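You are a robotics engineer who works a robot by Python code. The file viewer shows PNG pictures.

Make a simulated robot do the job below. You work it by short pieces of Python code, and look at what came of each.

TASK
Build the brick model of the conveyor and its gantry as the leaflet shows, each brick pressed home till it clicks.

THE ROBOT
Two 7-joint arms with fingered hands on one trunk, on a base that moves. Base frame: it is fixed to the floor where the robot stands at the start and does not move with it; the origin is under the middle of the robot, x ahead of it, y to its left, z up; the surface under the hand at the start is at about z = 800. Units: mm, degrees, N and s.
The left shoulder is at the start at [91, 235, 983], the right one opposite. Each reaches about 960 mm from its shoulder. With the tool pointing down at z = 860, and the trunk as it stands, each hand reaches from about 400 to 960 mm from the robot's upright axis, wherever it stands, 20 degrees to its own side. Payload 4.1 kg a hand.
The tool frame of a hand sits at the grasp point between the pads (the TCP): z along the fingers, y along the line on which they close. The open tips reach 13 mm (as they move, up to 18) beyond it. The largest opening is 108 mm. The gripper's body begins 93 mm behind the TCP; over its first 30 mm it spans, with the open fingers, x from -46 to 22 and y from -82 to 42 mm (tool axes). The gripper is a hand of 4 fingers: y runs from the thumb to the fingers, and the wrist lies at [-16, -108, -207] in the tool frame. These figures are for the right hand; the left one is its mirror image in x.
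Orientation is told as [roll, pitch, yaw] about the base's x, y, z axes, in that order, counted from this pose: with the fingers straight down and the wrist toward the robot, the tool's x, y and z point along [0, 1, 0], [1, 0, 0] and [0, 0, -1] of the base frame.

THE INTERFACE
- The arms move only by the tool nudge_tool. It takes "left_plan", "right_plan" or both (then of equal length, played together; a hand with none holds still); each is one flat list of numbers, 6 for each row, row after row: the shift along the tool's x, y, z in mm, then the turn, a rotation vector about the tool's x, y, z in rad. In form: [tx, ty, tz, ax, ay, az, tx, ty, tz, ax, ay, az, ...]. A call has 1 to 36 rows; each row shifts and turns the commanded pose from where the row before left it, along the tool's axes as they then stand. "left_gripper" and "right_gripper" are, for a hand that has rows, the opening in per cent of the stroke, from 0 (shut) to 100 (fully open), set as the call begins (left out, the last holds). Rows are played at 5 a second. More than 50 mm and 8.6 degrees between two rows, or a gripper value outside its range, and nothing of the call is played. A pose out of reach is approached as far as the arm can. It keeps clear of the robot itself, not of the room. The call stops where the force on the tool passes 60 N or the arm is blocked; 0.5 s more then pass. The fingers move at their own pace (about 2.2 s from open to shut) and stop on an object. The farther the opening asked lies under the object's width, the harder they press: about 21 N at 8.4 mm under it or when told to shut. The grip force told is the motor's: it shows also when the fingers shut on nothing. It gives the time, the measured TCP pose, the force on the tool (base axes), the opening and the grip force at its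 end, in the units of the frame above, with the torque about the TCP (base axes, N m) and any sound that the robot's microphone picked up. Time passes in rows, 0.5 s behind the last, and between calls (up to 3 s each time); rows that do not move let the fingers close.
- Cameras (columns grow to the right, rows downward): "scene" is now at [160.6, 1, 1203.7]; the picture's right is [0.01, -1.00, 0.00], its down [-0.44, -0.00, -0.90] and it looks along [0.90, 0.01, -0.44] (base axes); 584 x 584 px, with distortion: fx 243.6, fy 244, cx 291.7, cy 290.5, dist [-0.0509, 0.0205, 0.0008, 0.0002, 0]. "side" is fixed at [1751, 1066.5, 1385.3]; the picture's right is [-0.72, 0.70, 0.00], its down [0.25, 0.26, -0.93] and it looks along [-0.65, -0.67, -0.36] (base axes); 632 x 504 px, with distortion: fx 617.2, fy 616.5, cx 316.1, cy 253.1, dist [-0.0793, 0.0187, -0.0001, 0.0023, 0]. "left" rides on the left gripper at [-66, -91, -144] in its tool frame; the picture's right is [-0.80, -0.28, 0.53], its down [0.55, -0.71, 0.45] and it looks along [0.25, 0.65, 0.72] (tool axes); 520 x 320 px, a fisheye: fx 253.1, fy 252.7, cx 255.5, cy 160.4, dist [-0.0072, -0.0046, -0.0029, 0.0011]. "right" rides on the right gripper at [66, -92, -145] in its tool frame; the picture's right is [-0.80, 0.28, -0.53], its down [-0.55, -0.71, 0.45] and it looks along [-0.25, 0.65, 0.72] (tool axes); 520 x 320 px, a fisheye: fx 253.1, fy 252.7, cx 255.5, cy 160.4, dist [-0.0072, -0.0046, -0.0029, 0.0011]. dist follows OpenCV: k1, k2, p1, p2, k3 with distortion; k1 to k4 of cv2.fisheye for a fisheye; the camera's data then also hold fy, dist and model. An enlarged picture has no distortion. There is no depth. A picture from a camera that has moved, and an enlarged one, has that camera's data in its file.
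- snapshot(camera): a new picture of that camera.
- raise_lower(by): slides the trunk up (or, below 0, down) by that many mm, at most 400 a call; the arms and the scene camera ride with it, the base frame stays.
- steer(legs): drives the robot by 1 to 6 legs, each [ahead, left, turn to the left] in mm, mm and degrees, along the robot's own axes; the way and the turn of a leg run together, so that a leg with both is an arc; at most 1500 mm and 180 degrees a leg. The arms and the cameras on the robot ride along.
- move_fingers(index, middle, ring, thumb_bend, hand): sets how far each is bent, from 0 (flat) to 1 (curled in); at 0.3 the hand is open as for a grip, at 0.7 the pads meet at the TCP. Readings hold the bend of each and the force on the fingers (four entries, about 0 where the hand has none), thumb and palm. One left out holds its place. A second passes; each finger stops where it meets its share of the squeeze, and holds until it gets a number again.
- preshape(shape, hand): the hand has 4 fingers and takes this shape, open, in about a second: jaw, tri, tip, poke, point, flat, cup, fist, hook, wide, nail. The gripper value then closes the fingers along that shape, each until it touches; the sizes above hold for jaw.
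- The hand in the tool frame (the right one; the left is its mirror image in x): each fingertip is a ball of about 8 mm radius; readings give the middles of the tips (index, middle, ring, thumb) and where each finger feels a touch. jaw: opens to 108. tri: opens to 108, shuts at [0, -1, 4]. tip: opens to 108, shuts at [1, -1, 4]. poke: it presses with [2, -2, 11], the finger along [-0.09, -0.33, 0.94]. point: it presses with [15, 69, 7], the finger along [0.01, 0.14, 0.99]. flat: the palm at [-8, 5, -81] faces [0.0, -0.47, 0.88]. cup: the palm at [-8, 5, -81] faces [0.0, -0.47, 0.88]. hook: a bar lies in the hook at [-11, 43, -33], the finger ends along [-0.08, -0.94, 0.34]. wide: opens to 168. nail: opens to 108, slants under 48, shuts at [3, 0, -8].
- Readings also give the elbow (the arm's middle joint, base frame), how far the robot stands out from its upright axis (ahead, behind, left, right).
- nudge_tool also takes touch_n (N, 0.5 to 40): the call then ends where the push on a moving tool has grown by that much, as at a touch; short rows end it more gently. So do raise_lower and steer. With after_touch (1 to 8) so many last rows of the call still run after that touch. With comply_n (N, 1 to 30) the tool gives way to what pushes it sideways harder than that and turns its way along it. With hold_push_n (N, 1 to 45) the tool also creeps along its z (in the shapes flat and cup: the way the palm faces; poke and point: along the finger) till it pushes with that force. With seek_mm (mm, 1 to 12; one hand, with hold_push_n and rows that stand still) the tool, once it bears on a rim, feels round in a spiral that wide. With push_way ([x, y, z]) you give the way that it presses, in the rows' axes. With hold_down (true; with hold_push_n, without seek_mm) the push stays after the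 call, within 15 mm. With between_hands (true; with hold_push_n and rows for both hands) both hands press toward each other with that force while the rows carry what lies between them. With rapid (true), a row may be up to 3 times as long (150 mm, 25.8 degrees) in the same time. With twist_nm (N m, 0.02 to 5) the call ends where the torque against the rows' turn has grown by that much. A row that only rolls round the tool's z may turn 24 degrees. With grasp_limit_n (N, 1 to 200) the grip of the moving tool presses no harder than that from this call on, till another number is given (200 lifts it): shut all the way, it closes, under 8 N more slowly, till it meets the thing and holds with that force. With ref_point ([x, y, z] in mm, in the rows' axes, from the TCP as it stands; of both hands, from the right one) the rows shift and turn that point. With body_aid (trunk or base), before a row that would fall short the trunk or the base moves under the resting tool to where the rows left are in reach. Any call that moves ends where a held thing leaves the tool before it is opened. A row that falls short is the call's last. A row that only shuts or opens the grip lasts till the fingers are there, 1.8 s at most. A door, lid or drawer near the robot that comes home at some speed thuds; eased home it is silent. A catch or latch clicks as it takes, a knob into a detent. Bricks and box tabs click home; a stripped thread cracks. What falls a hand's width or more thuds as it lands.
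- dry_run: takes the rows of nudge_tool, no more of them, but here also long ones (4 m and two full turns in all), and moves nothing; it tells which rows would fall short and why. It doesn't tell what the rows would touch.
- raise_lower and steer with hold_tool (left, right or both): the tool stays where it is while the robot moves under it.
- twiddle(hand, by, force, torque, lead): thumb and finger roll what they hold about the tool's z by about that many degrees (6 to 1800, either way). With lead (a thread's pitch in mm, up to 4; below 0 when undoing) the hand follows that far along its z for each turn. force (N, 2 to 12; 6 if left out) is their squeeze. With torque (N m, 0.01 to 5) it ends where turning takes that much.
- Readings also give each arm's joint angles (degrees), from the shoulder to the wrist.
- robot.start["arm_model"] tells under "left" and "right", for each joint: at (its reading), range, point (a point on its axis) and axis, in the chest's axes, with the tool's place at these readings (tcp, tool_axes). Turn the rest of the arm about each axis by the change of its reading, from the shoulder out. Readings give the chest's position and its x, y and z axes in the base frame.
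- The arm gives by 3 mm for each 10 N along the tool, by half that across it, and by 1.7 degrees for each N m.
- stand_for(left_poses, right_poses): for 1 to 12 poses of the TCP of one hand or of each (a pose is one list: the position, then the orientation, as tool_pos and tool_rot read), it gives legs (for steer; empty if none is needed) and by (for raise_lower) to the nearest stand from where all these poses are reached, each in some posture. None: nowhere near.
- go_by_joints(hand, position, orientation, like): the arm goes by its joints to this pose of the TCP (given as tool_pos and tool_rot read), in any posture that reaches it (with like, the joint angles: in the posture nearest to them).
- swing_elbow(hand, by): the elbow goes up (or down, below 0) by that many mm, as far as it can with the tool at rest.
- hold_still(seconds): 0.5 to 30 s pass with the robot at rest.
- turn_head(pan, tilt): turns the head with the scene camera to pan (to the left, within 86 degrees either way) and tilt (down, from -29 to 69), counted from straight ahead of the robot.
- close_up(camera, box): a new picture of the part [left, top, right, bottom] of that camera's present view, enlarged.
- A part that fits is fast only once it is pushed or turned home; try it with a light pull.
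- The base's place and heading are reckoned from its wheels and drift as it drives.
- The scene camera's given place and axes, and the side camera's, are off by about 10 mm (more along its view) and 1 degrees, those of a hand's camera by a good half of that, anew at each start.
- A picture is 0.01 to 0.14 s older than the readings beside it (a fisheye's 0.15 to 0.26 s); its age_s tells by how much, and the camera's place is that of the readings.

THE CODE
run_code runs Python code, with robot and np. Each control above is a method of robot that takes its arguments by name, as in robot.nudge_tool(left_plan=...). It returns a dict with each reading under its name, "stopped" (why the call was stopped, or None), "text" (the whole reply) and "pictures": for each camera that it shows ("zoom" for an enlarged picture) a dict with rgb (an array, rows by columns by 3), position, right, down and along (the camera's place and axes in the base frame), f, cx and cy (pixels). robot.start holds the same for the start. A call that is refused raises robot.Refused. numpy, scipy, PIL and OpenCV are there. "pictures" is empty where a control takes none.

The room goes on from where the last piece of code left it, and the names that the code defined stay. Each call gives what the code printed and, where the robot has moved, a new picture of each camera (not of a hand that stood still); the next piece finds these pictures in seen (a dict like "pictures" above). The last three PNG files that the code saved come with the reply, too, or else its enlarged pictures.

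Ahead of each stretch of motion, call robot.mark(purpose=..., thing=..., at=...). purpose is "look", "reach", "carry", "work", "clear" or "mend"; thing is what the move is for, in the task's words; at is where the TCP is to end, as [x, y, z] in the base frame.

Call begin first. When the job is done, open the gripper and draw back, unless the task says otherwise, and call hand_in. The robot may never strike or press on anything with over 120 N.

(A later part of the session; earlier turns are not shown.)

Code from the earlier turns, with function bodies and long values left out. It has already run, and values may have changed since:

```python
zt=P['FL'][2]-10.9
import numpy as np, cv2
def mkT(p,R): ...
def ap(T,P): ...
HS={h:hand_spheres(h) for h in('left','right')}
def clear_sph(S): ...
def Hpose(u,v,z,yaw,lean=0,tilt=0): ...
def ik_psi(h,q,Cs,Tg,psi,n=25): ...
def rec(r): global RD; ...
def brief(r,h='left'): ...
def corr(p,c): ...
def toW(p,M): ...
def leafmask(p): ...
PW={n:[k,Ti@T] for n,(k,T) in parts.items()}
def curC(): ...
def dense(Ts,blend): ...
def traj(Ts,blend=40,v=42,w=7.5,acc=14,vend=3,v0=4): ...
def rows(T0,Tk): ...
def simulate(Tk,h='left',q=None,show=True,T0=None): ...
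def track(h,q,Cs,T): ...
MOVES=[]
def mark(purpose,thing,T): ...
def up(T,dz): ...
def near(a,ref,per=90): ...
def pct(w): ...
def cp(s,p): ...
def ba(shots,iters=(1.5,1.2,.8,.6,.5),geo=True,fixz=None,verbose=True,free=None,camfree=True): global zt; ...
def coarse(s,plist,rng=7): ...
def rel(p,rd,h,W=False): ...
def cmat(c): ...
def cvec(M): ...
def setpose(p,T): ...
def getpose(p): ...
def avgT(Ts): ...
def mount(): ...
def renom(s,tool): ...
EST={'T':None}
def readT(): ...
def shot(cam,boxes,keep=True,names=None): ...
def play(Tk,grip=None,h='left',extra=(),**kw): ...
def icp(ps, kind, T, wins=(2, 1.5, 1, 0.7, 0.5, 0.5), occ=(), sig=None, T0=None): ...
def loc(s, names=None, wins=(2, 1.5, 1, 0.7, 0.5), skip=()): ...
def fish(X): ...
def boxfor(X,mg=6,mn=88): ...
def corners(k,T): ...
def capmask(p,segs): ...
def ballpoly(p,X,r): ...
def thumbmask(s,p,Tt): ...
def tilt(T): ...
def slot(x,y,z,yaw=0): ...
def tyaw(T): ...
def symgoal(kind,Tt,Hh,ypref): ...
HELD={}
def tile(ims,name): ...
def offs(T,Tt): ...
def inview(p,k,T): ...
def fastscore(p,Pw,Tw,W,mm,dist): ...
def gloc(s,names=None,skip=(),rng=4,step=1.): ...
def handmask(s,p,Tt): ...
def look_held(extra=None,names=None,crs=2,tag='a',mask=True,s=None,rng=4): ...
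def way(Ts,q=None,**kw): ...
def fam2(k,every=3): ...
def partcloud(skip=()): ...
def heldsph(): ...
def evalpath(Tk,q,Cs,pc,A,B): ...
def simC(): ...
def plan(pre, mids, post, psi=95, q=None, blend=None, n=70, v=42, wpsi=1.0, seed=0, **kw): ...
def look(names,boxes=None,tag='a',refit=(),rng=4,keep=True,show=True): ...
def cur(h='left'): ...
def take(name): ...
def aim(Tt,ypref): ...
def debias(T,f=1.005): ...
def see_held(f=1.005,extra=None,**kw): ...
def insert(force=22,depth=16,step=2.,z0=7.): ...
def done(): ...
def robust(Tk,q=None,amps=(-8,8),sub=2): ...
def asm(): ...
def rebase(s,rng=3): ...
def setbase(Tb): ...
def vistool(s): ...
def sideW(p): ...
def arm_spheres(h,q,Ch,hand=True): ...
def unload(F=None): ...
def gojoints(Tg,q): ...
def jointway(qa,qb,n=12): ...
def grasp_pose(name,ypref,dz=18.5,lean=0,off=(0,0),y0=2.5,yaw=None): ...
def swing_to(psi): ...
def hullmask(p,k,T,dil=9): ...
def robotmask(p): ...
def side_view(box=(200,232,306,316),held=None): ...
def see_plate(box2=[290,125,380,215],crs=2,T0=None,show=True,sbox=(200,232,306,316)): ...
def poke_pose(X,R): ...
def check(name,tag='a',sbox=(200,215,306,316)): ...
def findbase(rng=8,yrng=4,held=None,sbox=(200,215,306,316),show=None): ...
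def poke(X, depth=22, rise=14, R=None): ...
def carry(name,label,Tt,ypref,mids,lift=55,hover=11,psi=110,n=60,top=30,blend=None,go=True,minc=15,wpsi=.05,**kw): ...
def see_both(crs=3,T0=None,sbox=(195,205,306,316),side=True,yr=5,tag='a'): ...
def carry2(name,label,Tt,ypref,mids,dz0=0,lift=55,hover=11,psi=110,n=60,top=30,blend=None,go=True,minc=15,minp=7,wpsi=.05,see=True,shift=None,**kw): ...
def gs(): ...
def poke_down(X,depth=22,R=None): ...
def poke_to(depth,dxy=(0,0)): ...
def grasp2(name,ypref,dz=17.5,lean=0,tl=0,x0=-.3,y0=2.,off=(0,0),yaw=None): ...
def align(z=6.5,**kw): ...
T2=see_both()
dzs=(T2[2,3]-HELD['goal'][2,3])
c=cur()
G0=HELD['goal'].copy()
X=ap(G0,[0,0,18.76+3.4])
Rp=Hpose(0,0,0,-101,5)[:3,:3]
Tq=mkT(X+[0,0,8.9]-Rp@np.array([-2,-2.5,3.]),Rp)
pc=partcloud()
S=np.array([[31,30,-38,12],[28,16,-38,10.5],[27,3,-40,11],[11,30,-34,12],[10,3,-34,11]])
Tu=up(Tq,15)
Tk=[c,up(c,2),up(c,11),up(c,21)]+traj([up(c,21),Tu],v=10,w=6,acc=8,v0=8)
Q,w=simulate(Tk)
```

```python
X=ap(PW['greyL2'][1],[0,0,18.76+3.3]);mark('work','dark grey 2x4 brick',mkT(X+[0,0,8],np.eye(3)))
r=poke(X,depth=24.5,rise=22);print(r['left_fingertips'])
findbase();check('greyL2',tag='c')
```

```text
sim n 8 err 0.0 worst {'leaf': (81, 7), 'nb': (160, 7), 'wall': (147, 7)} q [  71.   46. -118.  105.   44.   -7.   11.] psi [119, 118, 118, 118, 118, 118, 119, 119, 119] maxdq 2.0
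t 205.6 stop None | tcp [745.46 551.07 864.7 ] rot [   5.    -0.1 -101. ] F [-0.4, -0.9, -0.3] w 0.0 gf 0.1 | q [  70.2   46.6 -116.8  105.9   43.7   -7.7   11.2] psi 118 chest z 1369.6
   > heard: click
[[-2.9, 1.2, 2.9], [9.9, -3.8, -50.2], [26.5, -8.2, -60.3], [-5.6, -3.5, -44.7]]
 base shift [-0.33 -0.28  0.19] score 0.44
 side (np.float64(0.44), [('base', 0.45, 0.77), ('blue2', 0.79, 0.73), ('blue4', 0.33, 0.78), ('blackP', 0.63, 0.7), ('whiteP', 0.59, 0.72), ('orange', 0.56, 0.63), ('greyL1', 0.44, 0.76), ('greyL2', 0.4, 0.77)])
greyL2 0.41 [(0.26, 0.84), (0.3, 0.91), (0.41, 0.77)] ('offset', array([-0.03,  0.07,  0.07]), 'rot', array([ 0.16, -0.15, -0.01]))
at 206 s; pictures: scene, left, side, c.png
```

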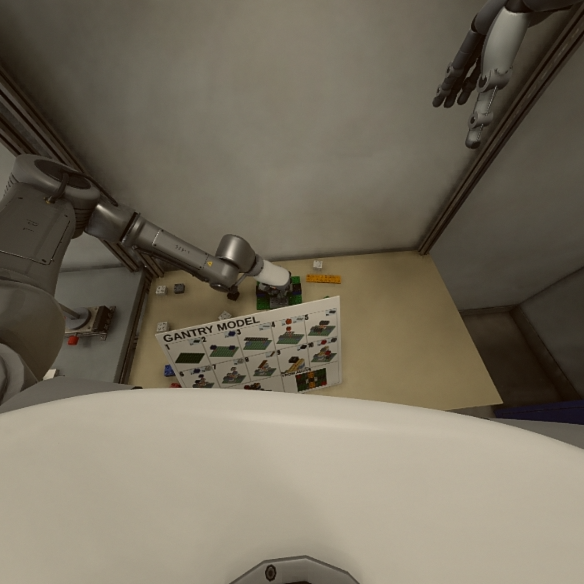

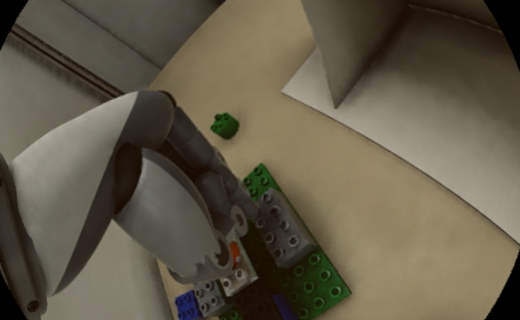

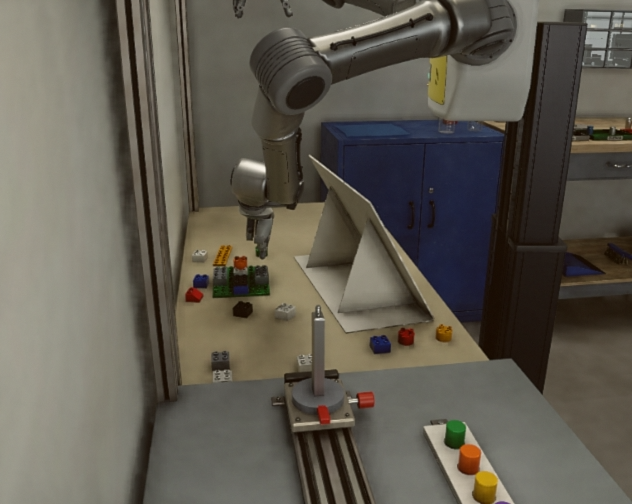

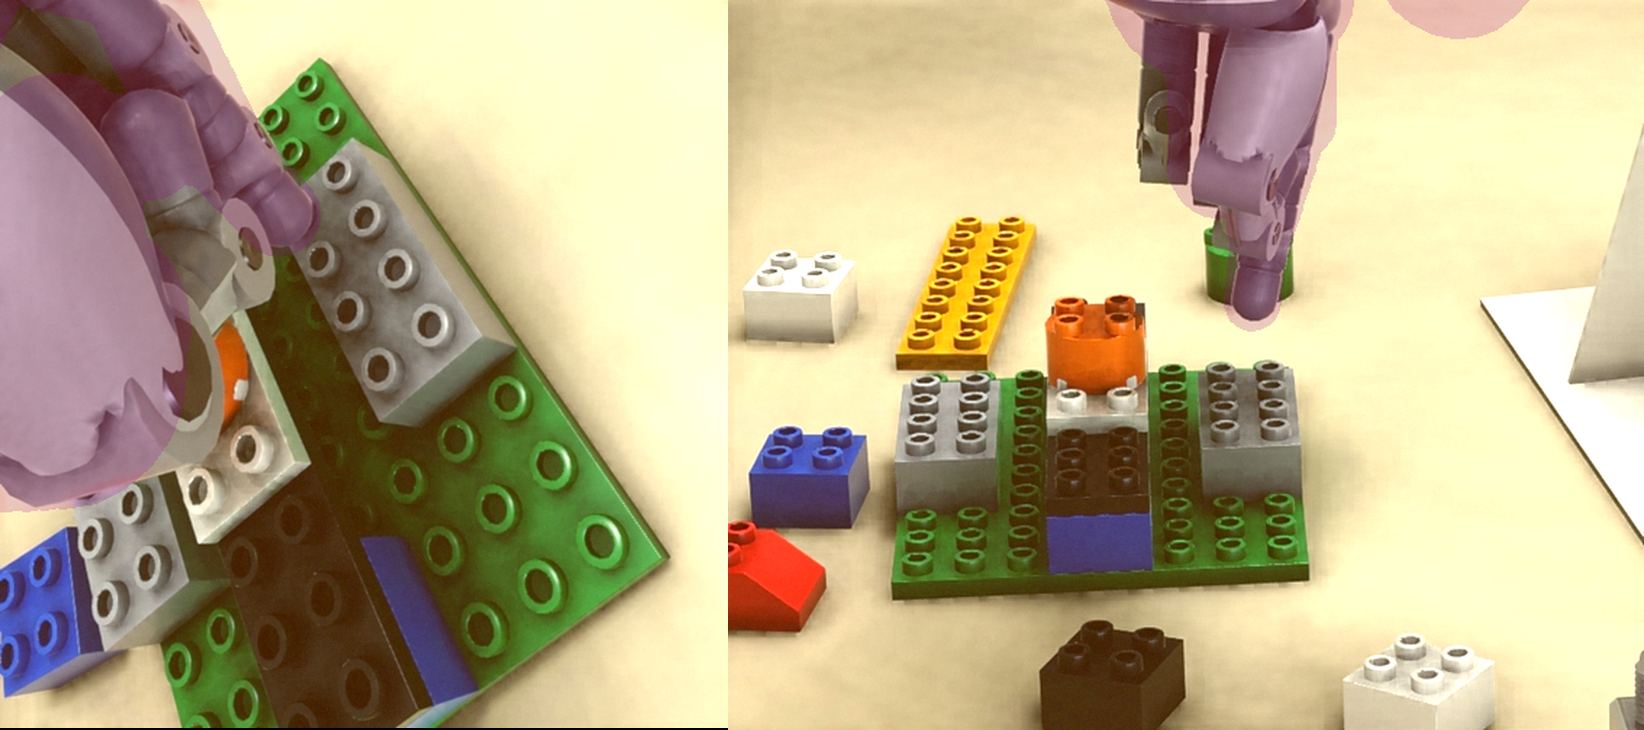

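```python
def reach(name,label,Tg,mids,pre=None,lift=30,top=45,grip=47,psi=110,n=50,minc=14,minp=6,others=(),go=True,blend=None,wpsi=.05,stop=0,seed=0):
    c=cur();sav=None
    Tk,q1,cl=plan([c,up(c,lift)] if lift else [c],mids,[up(Tg,top),up(Tg,stop)],psi=psi,n=n,wpsi=wpsi,wj=0,blend=blend or ([min(25,lift*.7)] if lift else [])+[80]*len(mids)+[min(28,(top-stop)*.7)],seed=seed);m=robust(Tk)
    if not(go and m>=minc and cl['parts']>minp): print('NOT RUN');return Tk
    mark('reach',label,Tg);r=play((pre or [])+Tk+[Tk[-1]],grip=pct(grip));print(r['left_fingertips'],r.get('left_touch'))
    if r['stopped'] is None:
        look(None,boxes=[boxfor(corners(*PW[x])) for x in (name,)+tuple(others)],refit=[name],show=False);print(' part in tool',(np.linalg.inv(cur())@PW[name][1])[:3,3],'wanted',(np.linalg.inv(Tg)@PW[name][1])[:3,3])
    return Tk
mark('reach','white 2x2 brick',mkT(PW['white2'][1][:3,3]+[0,0,18],np.eye(3)))
r=rec(robot.preshape(shape='tri',hand='left'));brief(r)
for yp in(-128,-38):
    Tg=grasp2('white2',yp,dz=18);Tk=reach('white2','white 2x2 brick',Tg,[[730,660,zt+72,(yp-101)/2,2,0]],lift=0,go=False)
```

```text
t 206.4 stop None | tcp [745.18 551.12 864.6 ] rot [   5.    -0.1 -101. ] F [0.8, -0.6, -0.6] w 100.7 gf 0.1 | q [  70.2   46.6 -116.8  105.8   43.7   -7.7   11.2] psi 118 chest z 1369.7
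 grasp white2 yaw -127.9 width 32 [707.19 739.58 819.09] z axis [ 0.  0. -1.]
plan n 9 x [ 0.6  0.   0.3  0.   0.  -0.3] clear {'leaf': 77, 'nb': 136, 'wall': 112, 'parts': 20} err 0.0 psi 149 J6max 30 dq 15 q [  76.   50. -145.   90.   10.   30.   20.]
 robust (leaf,nb,wall,psi,J6) [(77, 136, 112, 149, 30), (77, 136, 112, 149, 30)]
NOT RUN
 grasp white2 yaw -37.9 width 32 [710.05 739.5  819.09] z axis [ 0.  0. -1.]
plan n 14 x [0.5 2.  0.2 0.3 0.1 1.8] clear {'leaf': 2, 'nb': 157, 'wall': 151, 'parts': 14} err 0.0 psi 98 J6max -8 dq 9 q [ 20.  64. -77. 112.  -5. -33.  70.]
 robust (leaf,nb,wall,psi,J6) [(0, 158, 150, 96, -33), (5, 157, 150, 100, -33)]
NOT RUN
at 207 s; pictures: scene, left, side
```

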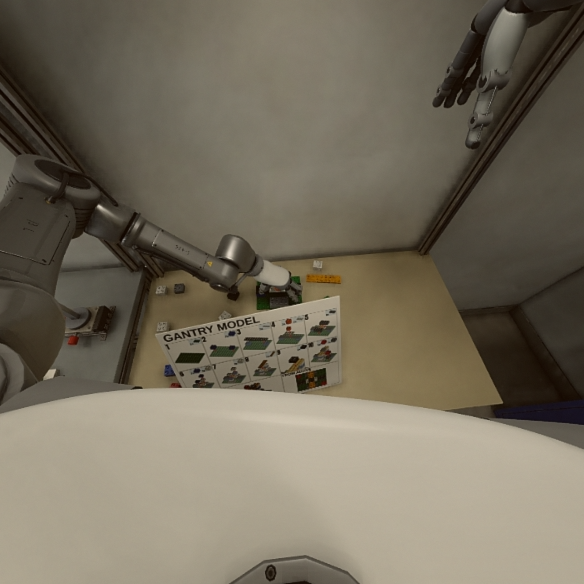

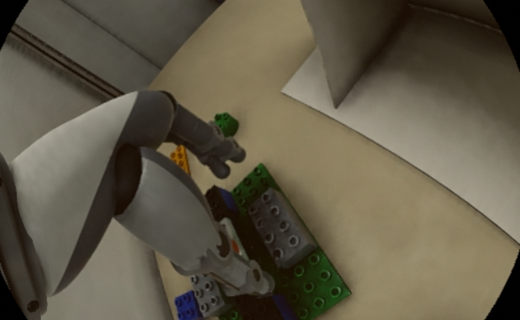

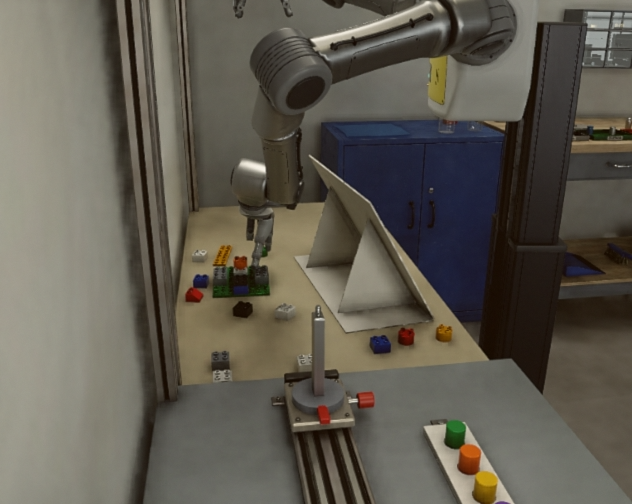

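```python
Tg=grasp2('white2',-128,dz=18)
for mid in ([740,670,zt+72,-101,-2,0],[735,670,zt+72,-105,0,8],[735,670,zt+72,-105,0,-8],[735,690,zt+72,-98,0,0],[730,660,zt+72,-115,2,0]):
    c=cur();Tk=traj([c,Hpose(*mid),up(Tg,45),Tg],blend=[80,28]);Q,w=simulate(Tk)
d=robot.dry_run(left_plan=rows(c,Tk));print(d['text'][:200])
```

```text
grasp white2 yaw -127.9 width 32 [707.19 739.58 819.09] z axis [ 0.  0. -1.]
sim n 11 err 0.0 worst {'leaf': (77, 10), 'nb': (136, 7), 'wall': (124, 7)} q [  76.   50. -145.   90.   10.   30.   20.] psi [120, 134, 150, 148, 149, 149, 149] maxdq 21.0
sim n 10 err 0.0 worst {'leaf': (77, 9), 'nb': (136, 7), 'wall': (127, 6)} q [  76.   50. -145.   90.   10.   30.   20.] psi [120, 134, 148, 148, 149, 149] maxdq 18.0
sim n 10 err 0.0 worst {'leaf': (77, 9), 'nb': (136, 6), 'wall': (125, 6)} q [  76.   49. -146.   91.   11.   30.   19.] psi [121, 137, 150, 148, 149, 149] maxdq 16.0
sim n 12 err 0.0 worst {'leaf': (77, 11), 'nb': (136, 8), 'wall': (125, 8)} q [  76.   50. -145.   90.   10.   30.   20.] psi [119, 127, 142, 149, 148, 149, 149] maxdq 17.0
sim n 9 err 0.0 worst {'leaf': (77, 8), 'nb': (136, 6), 'wall': (126, 5)} q [  76.   50. -146.   91.   11.   30.   19.] psi [121, 129, 140, 150, 145, 148, 149, 149, 149, 149] maxdq 29.0
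every row is in reach
left fingertips at the last pose, as now bent (base frame): [[943.0, 188.0, 814.0], [950.0, 171.0, 815.0], [1017.0, 173.0, 879.0], [1061.0, 207.0, 817.0]]
at 207 s; pictures: scene, side
```

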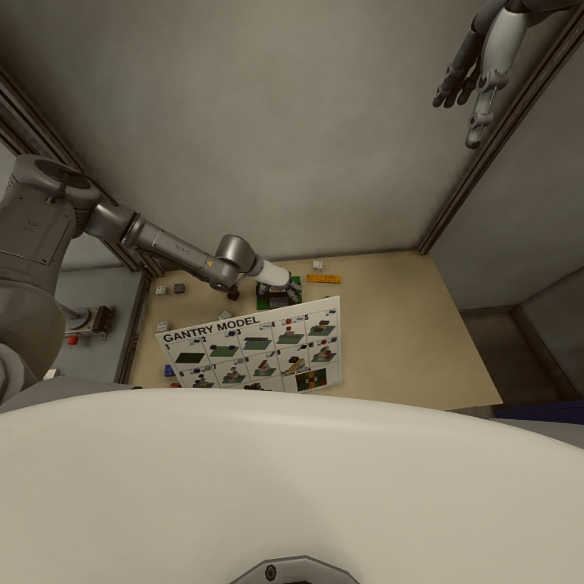

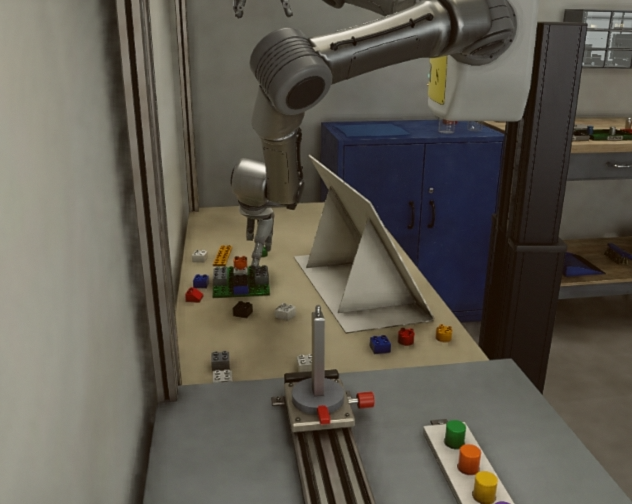

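```python
Cs=simC();c=cur();Tk=traj([c,Hpose(735,670,zt+72,-108,1,0),up(Tg,45),Tg],blend=[80,28],v=36);Q,w=simulate(Tk)
for ps in(100,120,140):
    print(ps,[round(min(clear_sph(arm_spheres('left',ik_psi('left',q,Cs,T,ps)[0],Cs)).values())) for q,T in zip(Q[-len(Tk):],Tk)])
mark('reach','white 2x2 brick',Tg);r=play(Tk+[Tk[-1]],grip=pct(47))
look(None,boxes=[boxfor(corners(*PW['white2']))],refit=['white2'],show=False);print((np.linalg.inv(cur())@PW['white2'][1])[:3,3])
```

```text
sim n 10 err 0.0 worst {'leaf': (77, 9), 'nb': (136, 6), 'wall': (126, 6)} q [  76.   50. -146.   91.   10.   30.   20.] psi [121, 134, 150, 148, 149, 149] maxdq 25.0
100 [73, 82, 107, 113, 117, 113, 95, 83, 79, 77]
120 [81, 79, 107, 113, 123, 113, 95, 83, 79, 77]
140 [98, 91, 88, 110, 123, 113, 95, 83, 79, 77]
t 209.0 stop None | tcp [705.52 737.79 820.1 ] rot [  -0.1    0.  -127.8] F [-0.2, 0.1, -0.6] w 48.0 gf 0.1 | q [  73.    51.9 -140.3   88.8    0.9   31.    27. ] psi 144 chest z 1367.7
  refit white2 [-0.01  0.01] -0.05 [(0.65, 0.93)]
 loc (np.float64(0.49), [('white2', 0.7, 0.92)]) vis-est [ 0.43  1.24 -0.22] vis-read [ 2.1   3.02 -1.23]
[ 0.74 -0.72 17.78]
at 209 s; pictures: scene, left, side, 367_zoom.png
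```

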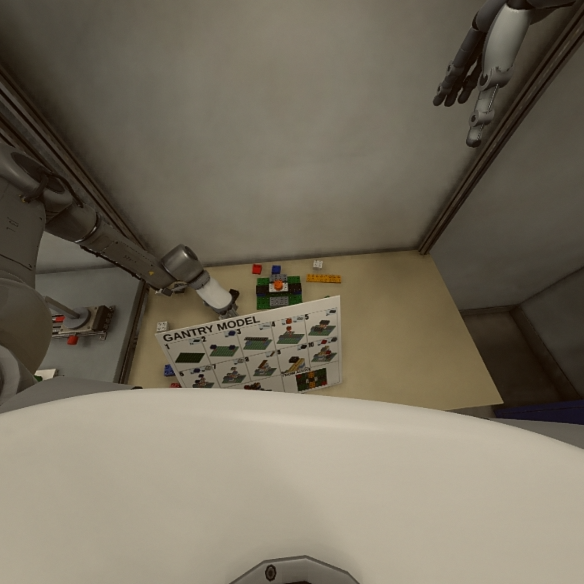

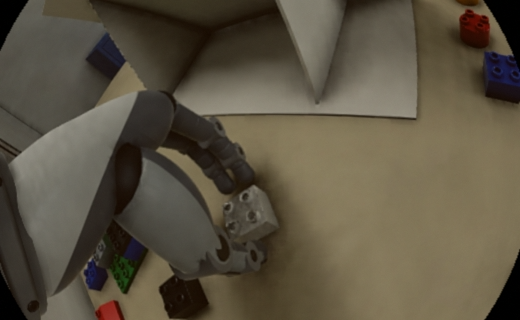

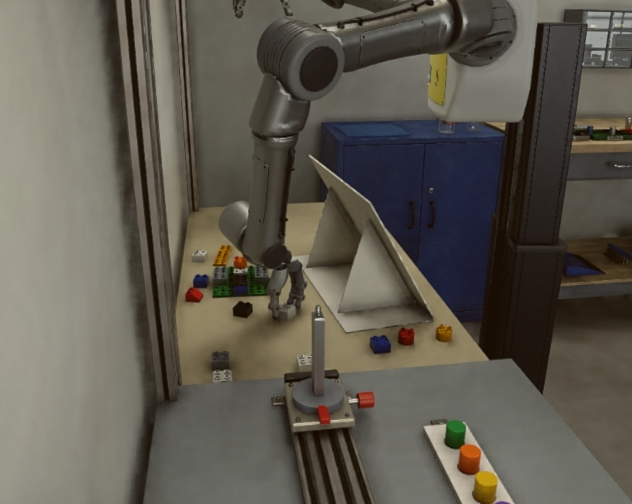

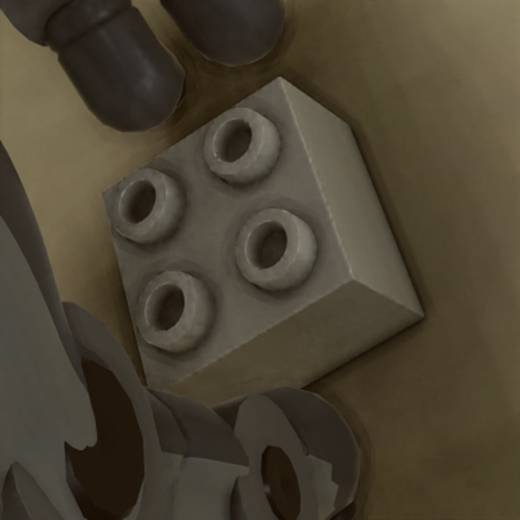

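```python
T2=carry2('white2','white 2x2 brick',slot(0,-48,25.6),-90,[[735,650,zt+82,-105,0,0]],top=30,lift=45,n=40,hover=9)
```

```text
in tool [ 0.74 -0.72 17.78]
 place at [745.35 555.56 844.47] yaw -91.5
plan n 10 x [ 0.  -0.2  0.  -0.3  0.  -0.1] clear {'leaf': 80, 'nb': 134, 'wall': 126, 'parts': 17} err 0.0 psi 120 J6max 31 dq 7 q [  71.   45. -121.   99.   17.   -2.   49.]
 robust (leaf,nb,wall,psi,J6) [(78, 135, 126, 119, -3), (78, 134, 126, 120, -1)]
t 212.7 stop None | tcp [741.55 552.97 854.7 ] rot [ -0.2   0.  -92.1] F [0.5, 0.4, -0.4] w 25.4 gf 21.2 | q [  70.    44.4 -121.9   95.5   -0.5    1.4   65.4] psi 120 chest z 1372.1
[9.0, 9.3, 0.0, 0.1, 18.4, 0.0] [[-10.2, 14.5, 4.4], [9.2, 15.0, 4.7], None, [1.2, -16.3, 3.6]]
 loc 0.43 [0.95, 0.38, 0.44, 0.92, 0.81, 0.42, 0.48, 0.59, 0.86, 0.8] vis-est [-1.78 -1.11 -0.64] vis-read [ 2.02  1.49 -1.87]
 hand 0.58 [(0.46, 0.94)] ('offset', array([2.07, 0.78, 8.94]), 'rot', array([-0.94,  0.88, -0.49]))
 side (np.float64(0.42), [('base', 0.47, 0.75), ('blue2', 0.73, 0.8), ('blue4', 0.38, 0.95), ('blackP', 0.5, 0.68), ('whiteP', 0.42, 0.76), ('orange', 0.53, 0.62), ('greyL1', 0.45, 0.75), ('greyL2', 0.48, 0.65)])
 both [(0.5, 0.94), (0.29, 0.84)] ('offset', array([2.18, 0.68, 9.18]), 'rot', array([-0.87,  0.87, -0.56]))
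 in tool [ 0.43 -1.07 17.21]
at 213 s; pictures: scene, left, side
```

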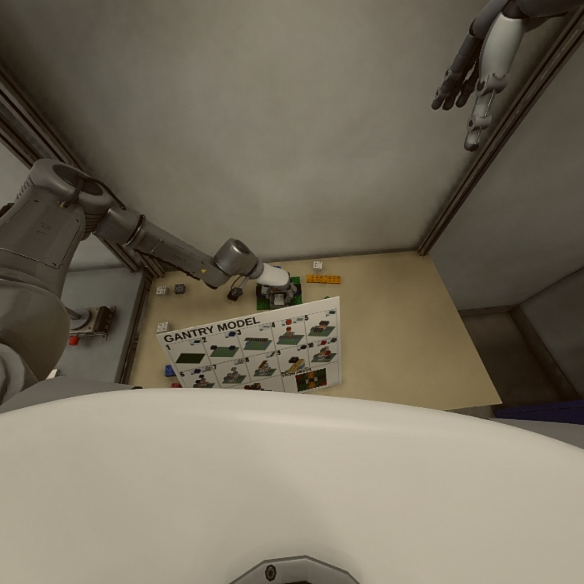

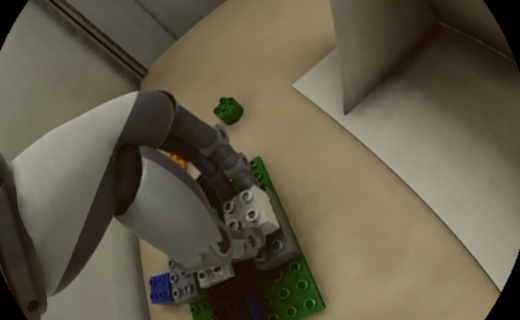

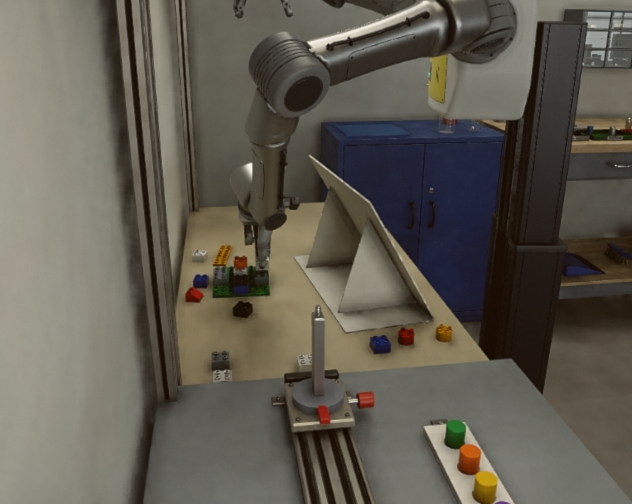

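```python
def lat(T): return (T[:3,3]-HELD['goal'][:3,3])
def press(depth=15,step=3.5,**kw):
    Tg=HELD['goal']@np.linalg.inv(HELD['H']);dz=cur()[2,3]-Tg[2,3]
    zs=[z for z in(5.5,4.,2.5) if z<dz-.4]+list(np.arange(0,-depth+1,-step))+[-depth]
    mark('work',HELD.get('label',HELD['name']),Tg);r=play([up(Tg,z) for z in zs],**kw);print(r['left_fingertips'],r['left_finger forces']);return r
def seat(tol=.5,depth=15,**kw):
    T2=align(**kw);e=(lat(T2)+lat(HELD['both']))/2 if 'both' in HELD else lat(T2)
    if np.abs(e[:2]).max()<tol:
        r=press(depth);return see_both(**kw)
    print('NOT PRESSED',e);return T2
T2=seat()
```

```text
t 213.8 stop None | tcp [744.79 555.13 851.4 ] rot [ -0.8  -0.9 -91.1] F [-0.3, 0.0, -0.1] w 25.4 gf 21.1 | q [  68.6   44.9 -120.6   94.5   -0.2    2.6   65. ] psi 119 chest z 1372.1
 loc 0.44 [0.94, 0.53, 0.45, 0.91, 0.8, 0.43, 0.51, 0.43, 0.87, 0.77] vis-est [ 0.45  0.85 -0.14] vis-read [ 1.6   1.16 -1.13]
 hand 0.59 [(0.46, 0.94)] ('offset', array([-0.34, -0.9 ,  6.34]), 'rot', array([-0.1 ,  0.15, -0.15]))
 side (np.float64(0.41), [('base', 0.47, 0.74), ('blue2', 0.73, 0.79), ('blue4', 0.42, 0.89), ('blackP', 0.49, 0.66), ('whiteP', 0.4, 0.74), ('orange', 0.53, 0.58), ('greyL1', 0.44, 0.74), ('greyL2', 0.47, 0.66)])
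 both [(0.52, 0.94), (0.34, 0.87)] ('offset', array([-0.27, -0.97,  6.54]), 'rot', array([-0.05,  0.17, -0.21]))
 in tool [ 0.28 -1.1  17.23]
NOT PRESSED [0.33 0.93 6.44]
at 214 s; pictures: scene, left, side
```

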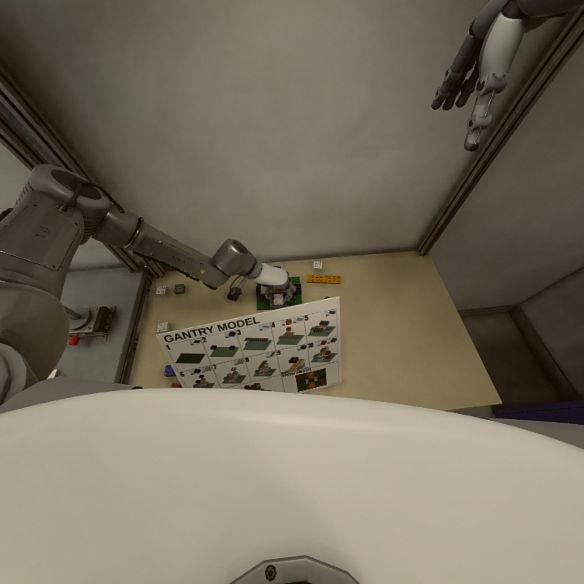

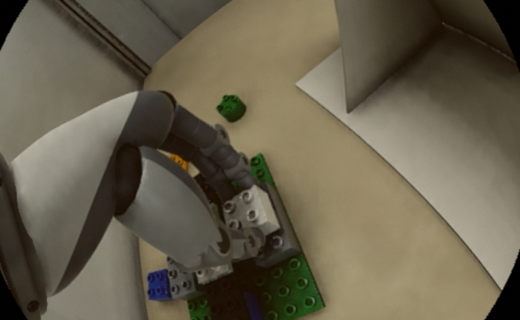

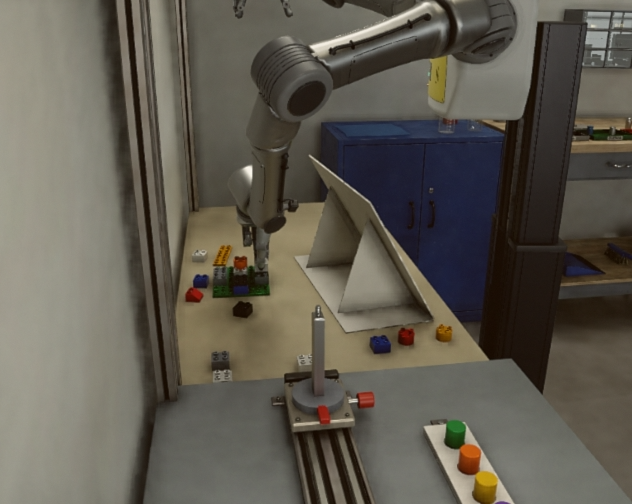

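```python
def press(depth=15,step=3.5,**kw):
    Tg=HELD['goal']@np.linalg.inv(HELD['H']);dz=cur()[2,3]-Tg[2,3]
    zs=[z for z in(5.8,5.2,4.,2.5) if z<dz-.2]+list(np.arange(0,-depth+1,-step))+[-depth]
    mark('work',HELD.get('label',HELD['name']),Tg);r=play([up(Tg,z) for z in zs],**kw);print(r['left_fingertips'],r['left_finger forces']);return r
r=press(15);T2=see_both()
```

```text
t 216.1 stop None | tcp [743.95 551.47 842.3 ] rot [ -0.6  -0.7 -91.3] F [0.5, 5.4, 29.3] w 28.1 gf 21.0 | q [  67.3   43.6 -120.    92.2    0.     3.2   64.3] psi 118 chest z 1373.0
   !! off by [-2.12 -3.96 13.36]
   > heard: click
[[-9.4, 19.4, 4.4], [9.5, 19.0, 3.4], [26.6, -5.3, -70.9], [0.7, -23.5, 2.2]] [12.4, 10.2, 0.0, 0.1, 31.8, 0.0]
 loc 0.42 [0.85, 0.7, 0.97, 0.79, 0.58, 0.46, 0.39, 0.87, 0.85] vis-est [ 0.52 -0.36 -0.91] vis-read [ 2.42  2.74 -2.01]
 hand 0.57 [(0.44, 0.95)] ('offset', array([-0.17,  0.18, -0.33]), 'rot', array([-0.01,  0.08, -0.09]))
 side (np.float64(0.41), [('base', 0.45, 0.74), ('blue2', 0.91, 0.76), ('blue4', 0.35, 0.88), ('blackP', 0.57, 0.69), ('whiteP', 0.43, 0.68), ('orange', 0.54, 0.59), ('greyL1', 0.46, 0.72), ('greyL2', 0.38, 0.74)])
 both [(0.5, 0.95), (0.49, 0.93)] ('offset', array([-0.06,  0.07, -0.06]), 'rot', array([ 0.06,  0.11, -0.14]))
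 in tool [-0.03 -2.07 13.91]
at 216 s; pictures: scene, left, side
```

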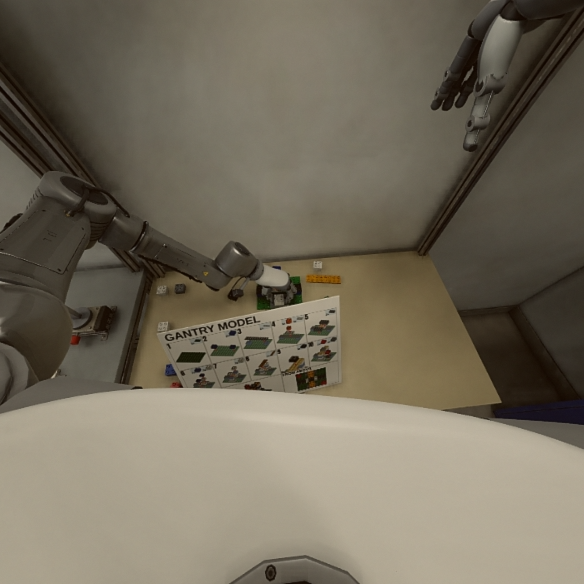

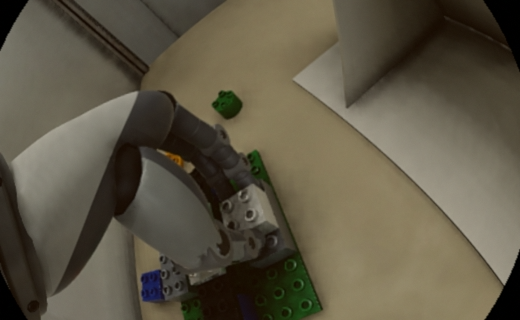

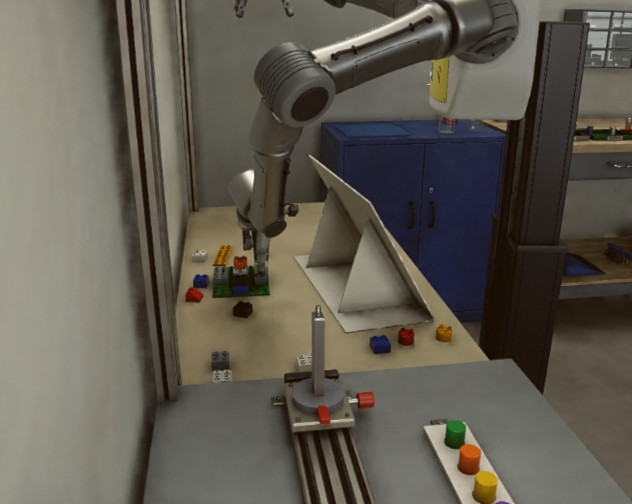

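```python
def ease(extra=0.6):
    F=RD['left_wrist_force'][2];C=MOVES[-1][4][-1].copy();d=F*.39+extra
    mark('clear',HELD.get('label','brick'),up(C,d+30))
    if F>3:
        EST['T']=C;r=play([up(C,d*.6),up(C,d)]);EST['T']=up(C,d)
        print(' est-read',cur()[:3,3]-readT()[:3,3])
ease();done()
c=cur();Tg=grasp2('white4',-88,dz=18.2)
Tk=reach('white4','white 2x2 brick',Tg,[[730,750,zt+85,-90,0,0]],pre=[c,up(c,3)],lift=38,psi=120)
```

```text
t 217.0 stop None | tcp [743.84 552.5  843.9 ] rot [ -0.8  -0.8 -91.4] F [0.3, -0.6, 2.1] w 26.0 gf 21.2 | q [  67.6   44.1 -120.1   93.2    0.     2.7   64.4] psi 118 chest z 1373.0
 est-read [ 2.23  2.94 -2.94]
 grasp white4 yaw -88.5 width 32 [690.42 948.55 819.29] z axis [ 0.  0. -1.]
plan n 15 x [-0.2 -0.1 -0.2  0.3  0.2 -0.1] clear {'leaf': 70, 'nb': 39, 'wall': 147, 'parts': 16} err 0.0 psi 139 J6max 33 dq 5 q [  40.   79. -107.   85.   -2.   33.   35.]
 robust (leaf,nb,wall,psi,J6) [(70, 39, 147, 141, 32), (70, 39, 147, 137, 33)]
t 222.8 stop None | tcp [691.04 946.02 820.4 ] rot [ -0.2  -0.4 -88.8] F [-0.5, 1.1, -0.5] w 47.9 gf 0.1 | q [  39.6   79.  -107.1   84.3   -2.3   33.2   35.2] psi 138 chest z 1373.0
[[-8.4, 30.8, 3.9], [9.6, 31.5, 4.0], [27.1, -7.3, -59.9], [2.8, -30.9, 2.4]] None
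  refit white4 [ 0.01 -0.  ] 0.03 [(0.61, 0.9)]
 loc (np.float64(0.52), [('white4', 0.65, 0.89)]) vis-est [ 1.84 -0.   -0.88] vis-read [ 1.21  2.52 -1.99]
 part in tool [-1.46 -2.13 17.32] wanted [ 0.31 -2.   18.2 ]
at 223 s; pictures: scene, left, side, 386_zoom.png
```

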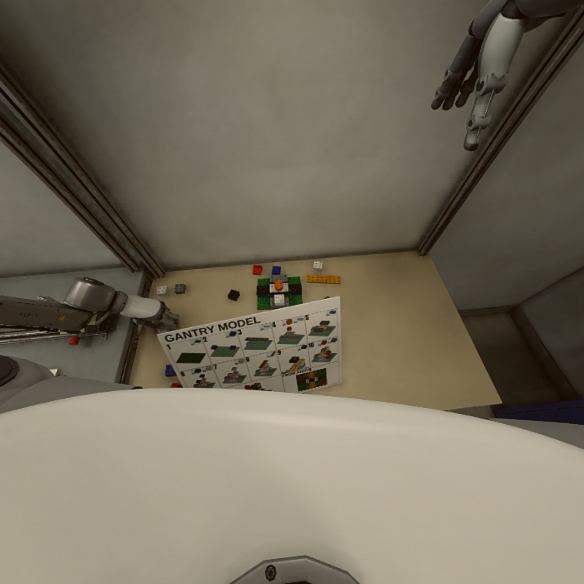

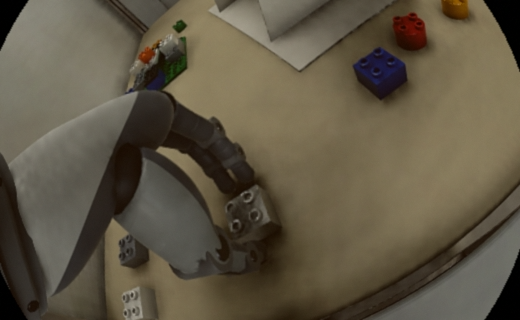

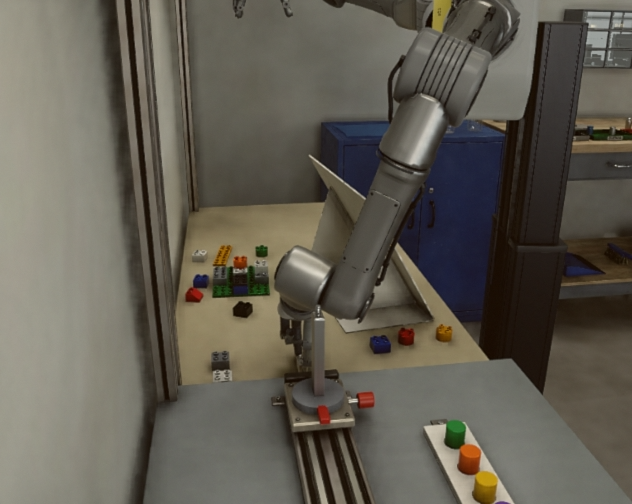

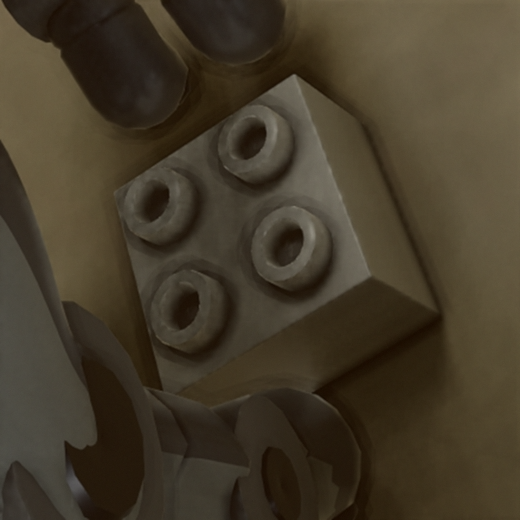

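```python
findbase()
T2=carry2('white4','white 2x2 brick',slot(0,48,25.6),-90,[[820,730,zt+95,-90,0,0]],top=35,lift=50,n=40,hover=9.5)
```

```text
base shift [ 0.34 -0.47 -0.05] score 0.5
 in tool [-1.46 -2.13 17.32]
 place at [843.84 550.92 844.01] yaw -92.0
plan n 15 x [ 0.4 -0.6  0.7 -0.1 -0.1 -0.1] clear {'leaf': 149, 'nb': 39, 'wall': 50, 'parts': 13} err 0.0 psi 119 J6max 33 dq 5 q [  70.   39. -119.   72.   -7.   21.   75.]
 robust (leaf,nb,wall,psi,J6) [(149, 39, 50, 122, 20), (149, 39, 51, 116, 22)]
t 228.2 stop None | tcp [842.27 548.27 854.8 ] rot [ -0.1  -0.3 -91.9] F [-0.1, -0.6, 0.5] w 23.9 gf 21.3 | q [  69.6   39.4 -117.9   72.5   -8.7   20.2   75.8] psi 118 chest z 1374.3
[11.0, 8.7, 0.1, 0.1, 19.5, 0.1] [[-8.7, 12.5, 4.1], [9.4, 13.7, 4.0], None, [1.6, -17.9, 2.7]]
 loc 0.49 [0.66, 0.94, 0.94, 0.74, 0.81, 0.75, 0.73, 0.86, 0.82, 0.77, 0.58, 0.82] vis-est [-0.14 -0.82  0.1 ] vis-read [ 1.43  1.83 -1.19]
 hand 0.6 [(0.44, 0.94)] ('offset', array([0.64, 0.4 , 9.14]), 'rot', array([-0.68,  1.51, -1.62]))
 side (np.float64(0.47), [('base', 0.47, 0.8), ('blue2', 0.74, 0.79), ('blue4', 0.39, 0.65), ('blackP', 0.53, 0.76), ('whiteP', 0.54, 0.81), ('orange', 0.51, 0.65), ('greyL1', 0.45, 0.65), ('greyL2', 0.29, 0.83), ('white2', 0.34, 0.84)])
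 both [(0.48, 0.94), (0.61, 0.82)] ('offset', array([0.79, 0.28, 9.42]), 'rot', array([-0.59,  1.47, -1.67]))
 in tool [-2.04 -2.56 17.78]
at 228 s; pictures: scene, left, side
```

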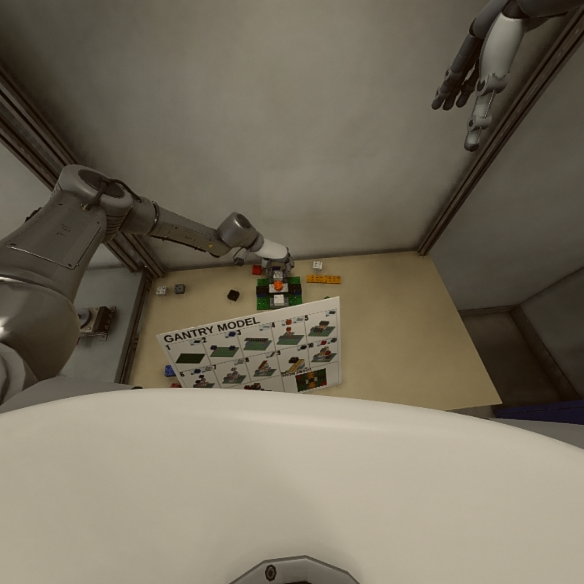

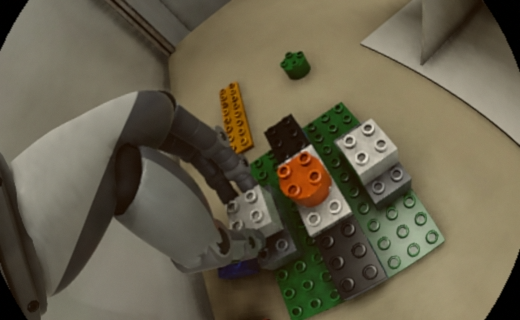

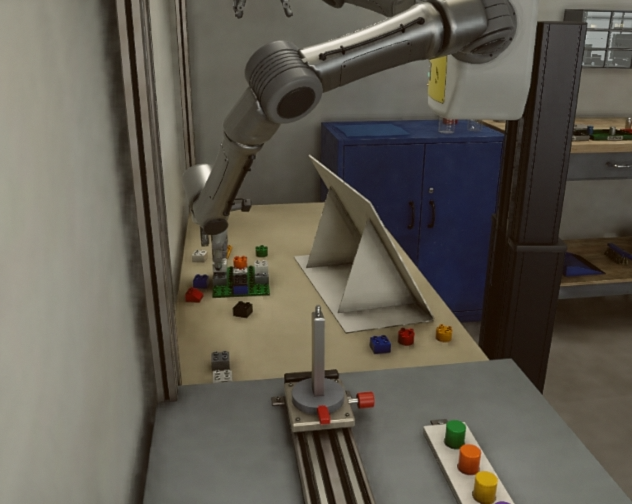

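```python
T2=seat(tol=1.0)
```

```text
t 229.3 stop None | tcp [842.55 549.44 851.9 ] rot [ -1.5  -0.7 -90.4] F [0.1, 0.2, 0.2] w 23.9 gf 21.1 | q [  69.    39.1 -117.7   71.2   -7.6   21.4   76.3] psi 118 chest z 1374.3
 loc 0.49 [0.67, 0.97, 0.94, 0.75, 0.93, 0.88, 0.73, 0.87, 0.79, 0.77, 0.63, 0.81] vis-est [0.3  0.53 0.18] vis-read [ 2.65  1.84 -0.79]
 hand 0.59 [(0.43, 0.94)] ('offset', array([-0.28, -0.66,  6.73]), 'rot', array([-0.24, -0.01, -0.35]))
 side (np.float64(0.47), [('base', 0.47, 0.8), ('blue2', 0.74, 0.83), ('blue4', 0.37, 0.67), ('blackP', 0.53, 0.77), ('whiteP', 0.52, 0.82), ('orange', 0.51, 0.66), ('greyL1', 0.49, 0.64), ('greyL2', 0.29, 0.86), ('white2', 0.34, 0.84)])
 both [(0.48, 0.94), (0.5, 0.76)] ('offset', array([-0.14, -0.79,  7.03]), 'rot', array([-0.16, -0.05, -0.4 ]))
 in tool [-2.05 -2.58 17.73]
t 231.8 stop None | tcp [842.24 547.63 841.7 ] rot [ -1.5  -1.  -89.7] F [-1.9, 6.3, 29.2] w 26.1 gf 20.8 | q [  67.4   37.8 -117.1   68.5   -6.9   21.9   75.6] psi 117 chest z 1373.2
   !! off by [-2.67 -3.09 12.31]
   > heard: click
[[-9.8, 16.6, 4.0], [10.1, 18.0, 1.9], [27.1, -4.0, -71.1], [2.5, -23.9, 2.0]] [11.7, 9.7, 0.0, 0.1, 32.8, 0.0]
 loc 0.48 [0.65, 1.0, 0.98, 0.87, 0.76, 0.83, 0.79, 0.74, 0.83, 0.81, 0.74, 0.57, 0.82] vis-est [ 1.07 -1.14  0.1 ] vis-read [ 2.97  1.96 -1.  ]
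 hand 0.58 [(0.48, 0.93)] ('offset', array([ 0.05, -0.06, -0.07]), 'rot', array([ 0.07, -0.1 ,  0.04]))
 side (np.float64(0.47), [('base', 0.47, 0.79), ('blue2', 0.65, 0.83), ('blue4', 0.25, 0.65), ('blackP', 0.53, 0.76), ('whiteP', 0.52, 0.84), ('orange', 0.52, 0.65), ('greyL1', 0.4, 0.65), ('greyL2', 0.33, 0.86), ('white2', 0.36, 0.82)])
 both [(0.51, 0.93), (0.35, 0.77)] ('offset', array([ 0.23, -0.27,  0.33]), 'rot', array([ 0.09, -0.11,  0.02]))
 in tool [-2.53 -3.65 14.11]
at 232 s; pictures: scene, left, side
```

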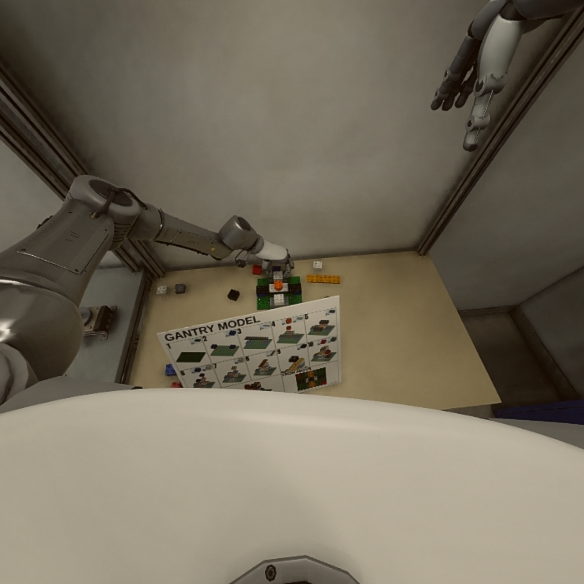

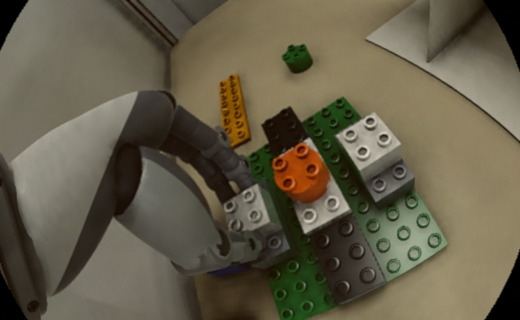

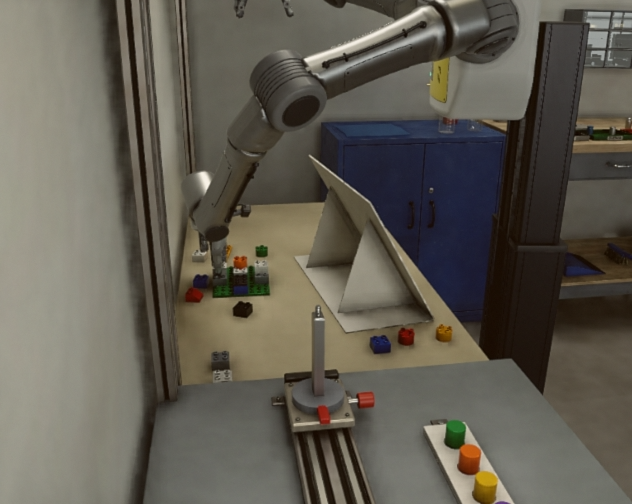

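```python
ease();done();findbase()
c=cur()
for ln in(4,8,12):
    Tg=grasp2('blue1',-100,dz=18.2,lean=ln);Tk=traj([c,up(c,26),up(Tg,44),Tg],blend=[14,20],v=20,acc=9,w=5);Q,w=simulate(Tk)
    pc=partcloud(skip=('blue1',));S=HS['left'];d=np.array([pc.query(ap(T,S[:,:3]))[0]-S[:,3] for T in Tk]);print(d.min(1).round(1),S[d[-1].argmin()])
```

```text
t 232.7 stop None | tcp [844.18 547.65 842.8 ] rot [ -1.5  -1.2 -89.8] F [0.5, 0.4, 4.2] w 24.8 gf 21.0 | q [  67.6   38.4 -116.9   69.7   -7.2   21.4   75.5] psi 117 chest z 1373.3
 est-read [ 0.73  3.07 -1.42]
 base shift [ 0.71 -0.14  0.04] score 0.49
 grasp blue1 yaw -99.7 width 32 [885.66 558.39 819.25] z axis [ 0.07 -0.01 -1.  ]
sim n 8 err 0.0 worst {'leaf': (151, 7), 'nb': (164, 2), 'wall': (10, 7)} q [  65.   33. -116.   54.   -8.   32.   65.] psi [118, 118, 118, 118, 117, 116, 115, 115, 115] maxdq 5.0
[ 4.1  9.5 10.8  5.8  5.3  4.7  4.6  1.3] [ -9.  40. -18.  11.]
 grasp blue1 yaw -99.7 width 32 [885.39 558.44 819.2 ] z axis [ 0.14 -0.02 -0.99]
sim n 8 err 0.0 worst {'leaf': (150, 7), 'nb': (161, 3), 'wall': (24, 5)} q [  64.   35. -114.   58.  -10.   27.   63.] psi [118, 118, 118, 117, 115, 114, 113, 113, 113] maxdq 4.0
[ 4.  10.8 10.6  6.   4.4  4.8  3.4 -0.4] [ -9.  40. -18.  11.]
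 grasp blue1 yaw -99.7 width 32 [885.13 558.49 819.14] z axis [ 0.2  -0.03 -0.98]
sim n 9 err 0.0 worst {'leaf': (147, 8), 'nb': (159, 4), 'wall': (39, 8)} q [  63.   37. -111.   62.  -12.   21.   60.] psi [118, 118, 118, 116, 115, 113, 112, 111, 111, 111] maxdq 4.0
[ 4.1 10.  11.6  8.4  4.6  5.1  4.5  1.6 -2. ] [ -9.  40. -18.  11.]
at 233 s; pictures: scene, side, 404_zoom.png
```

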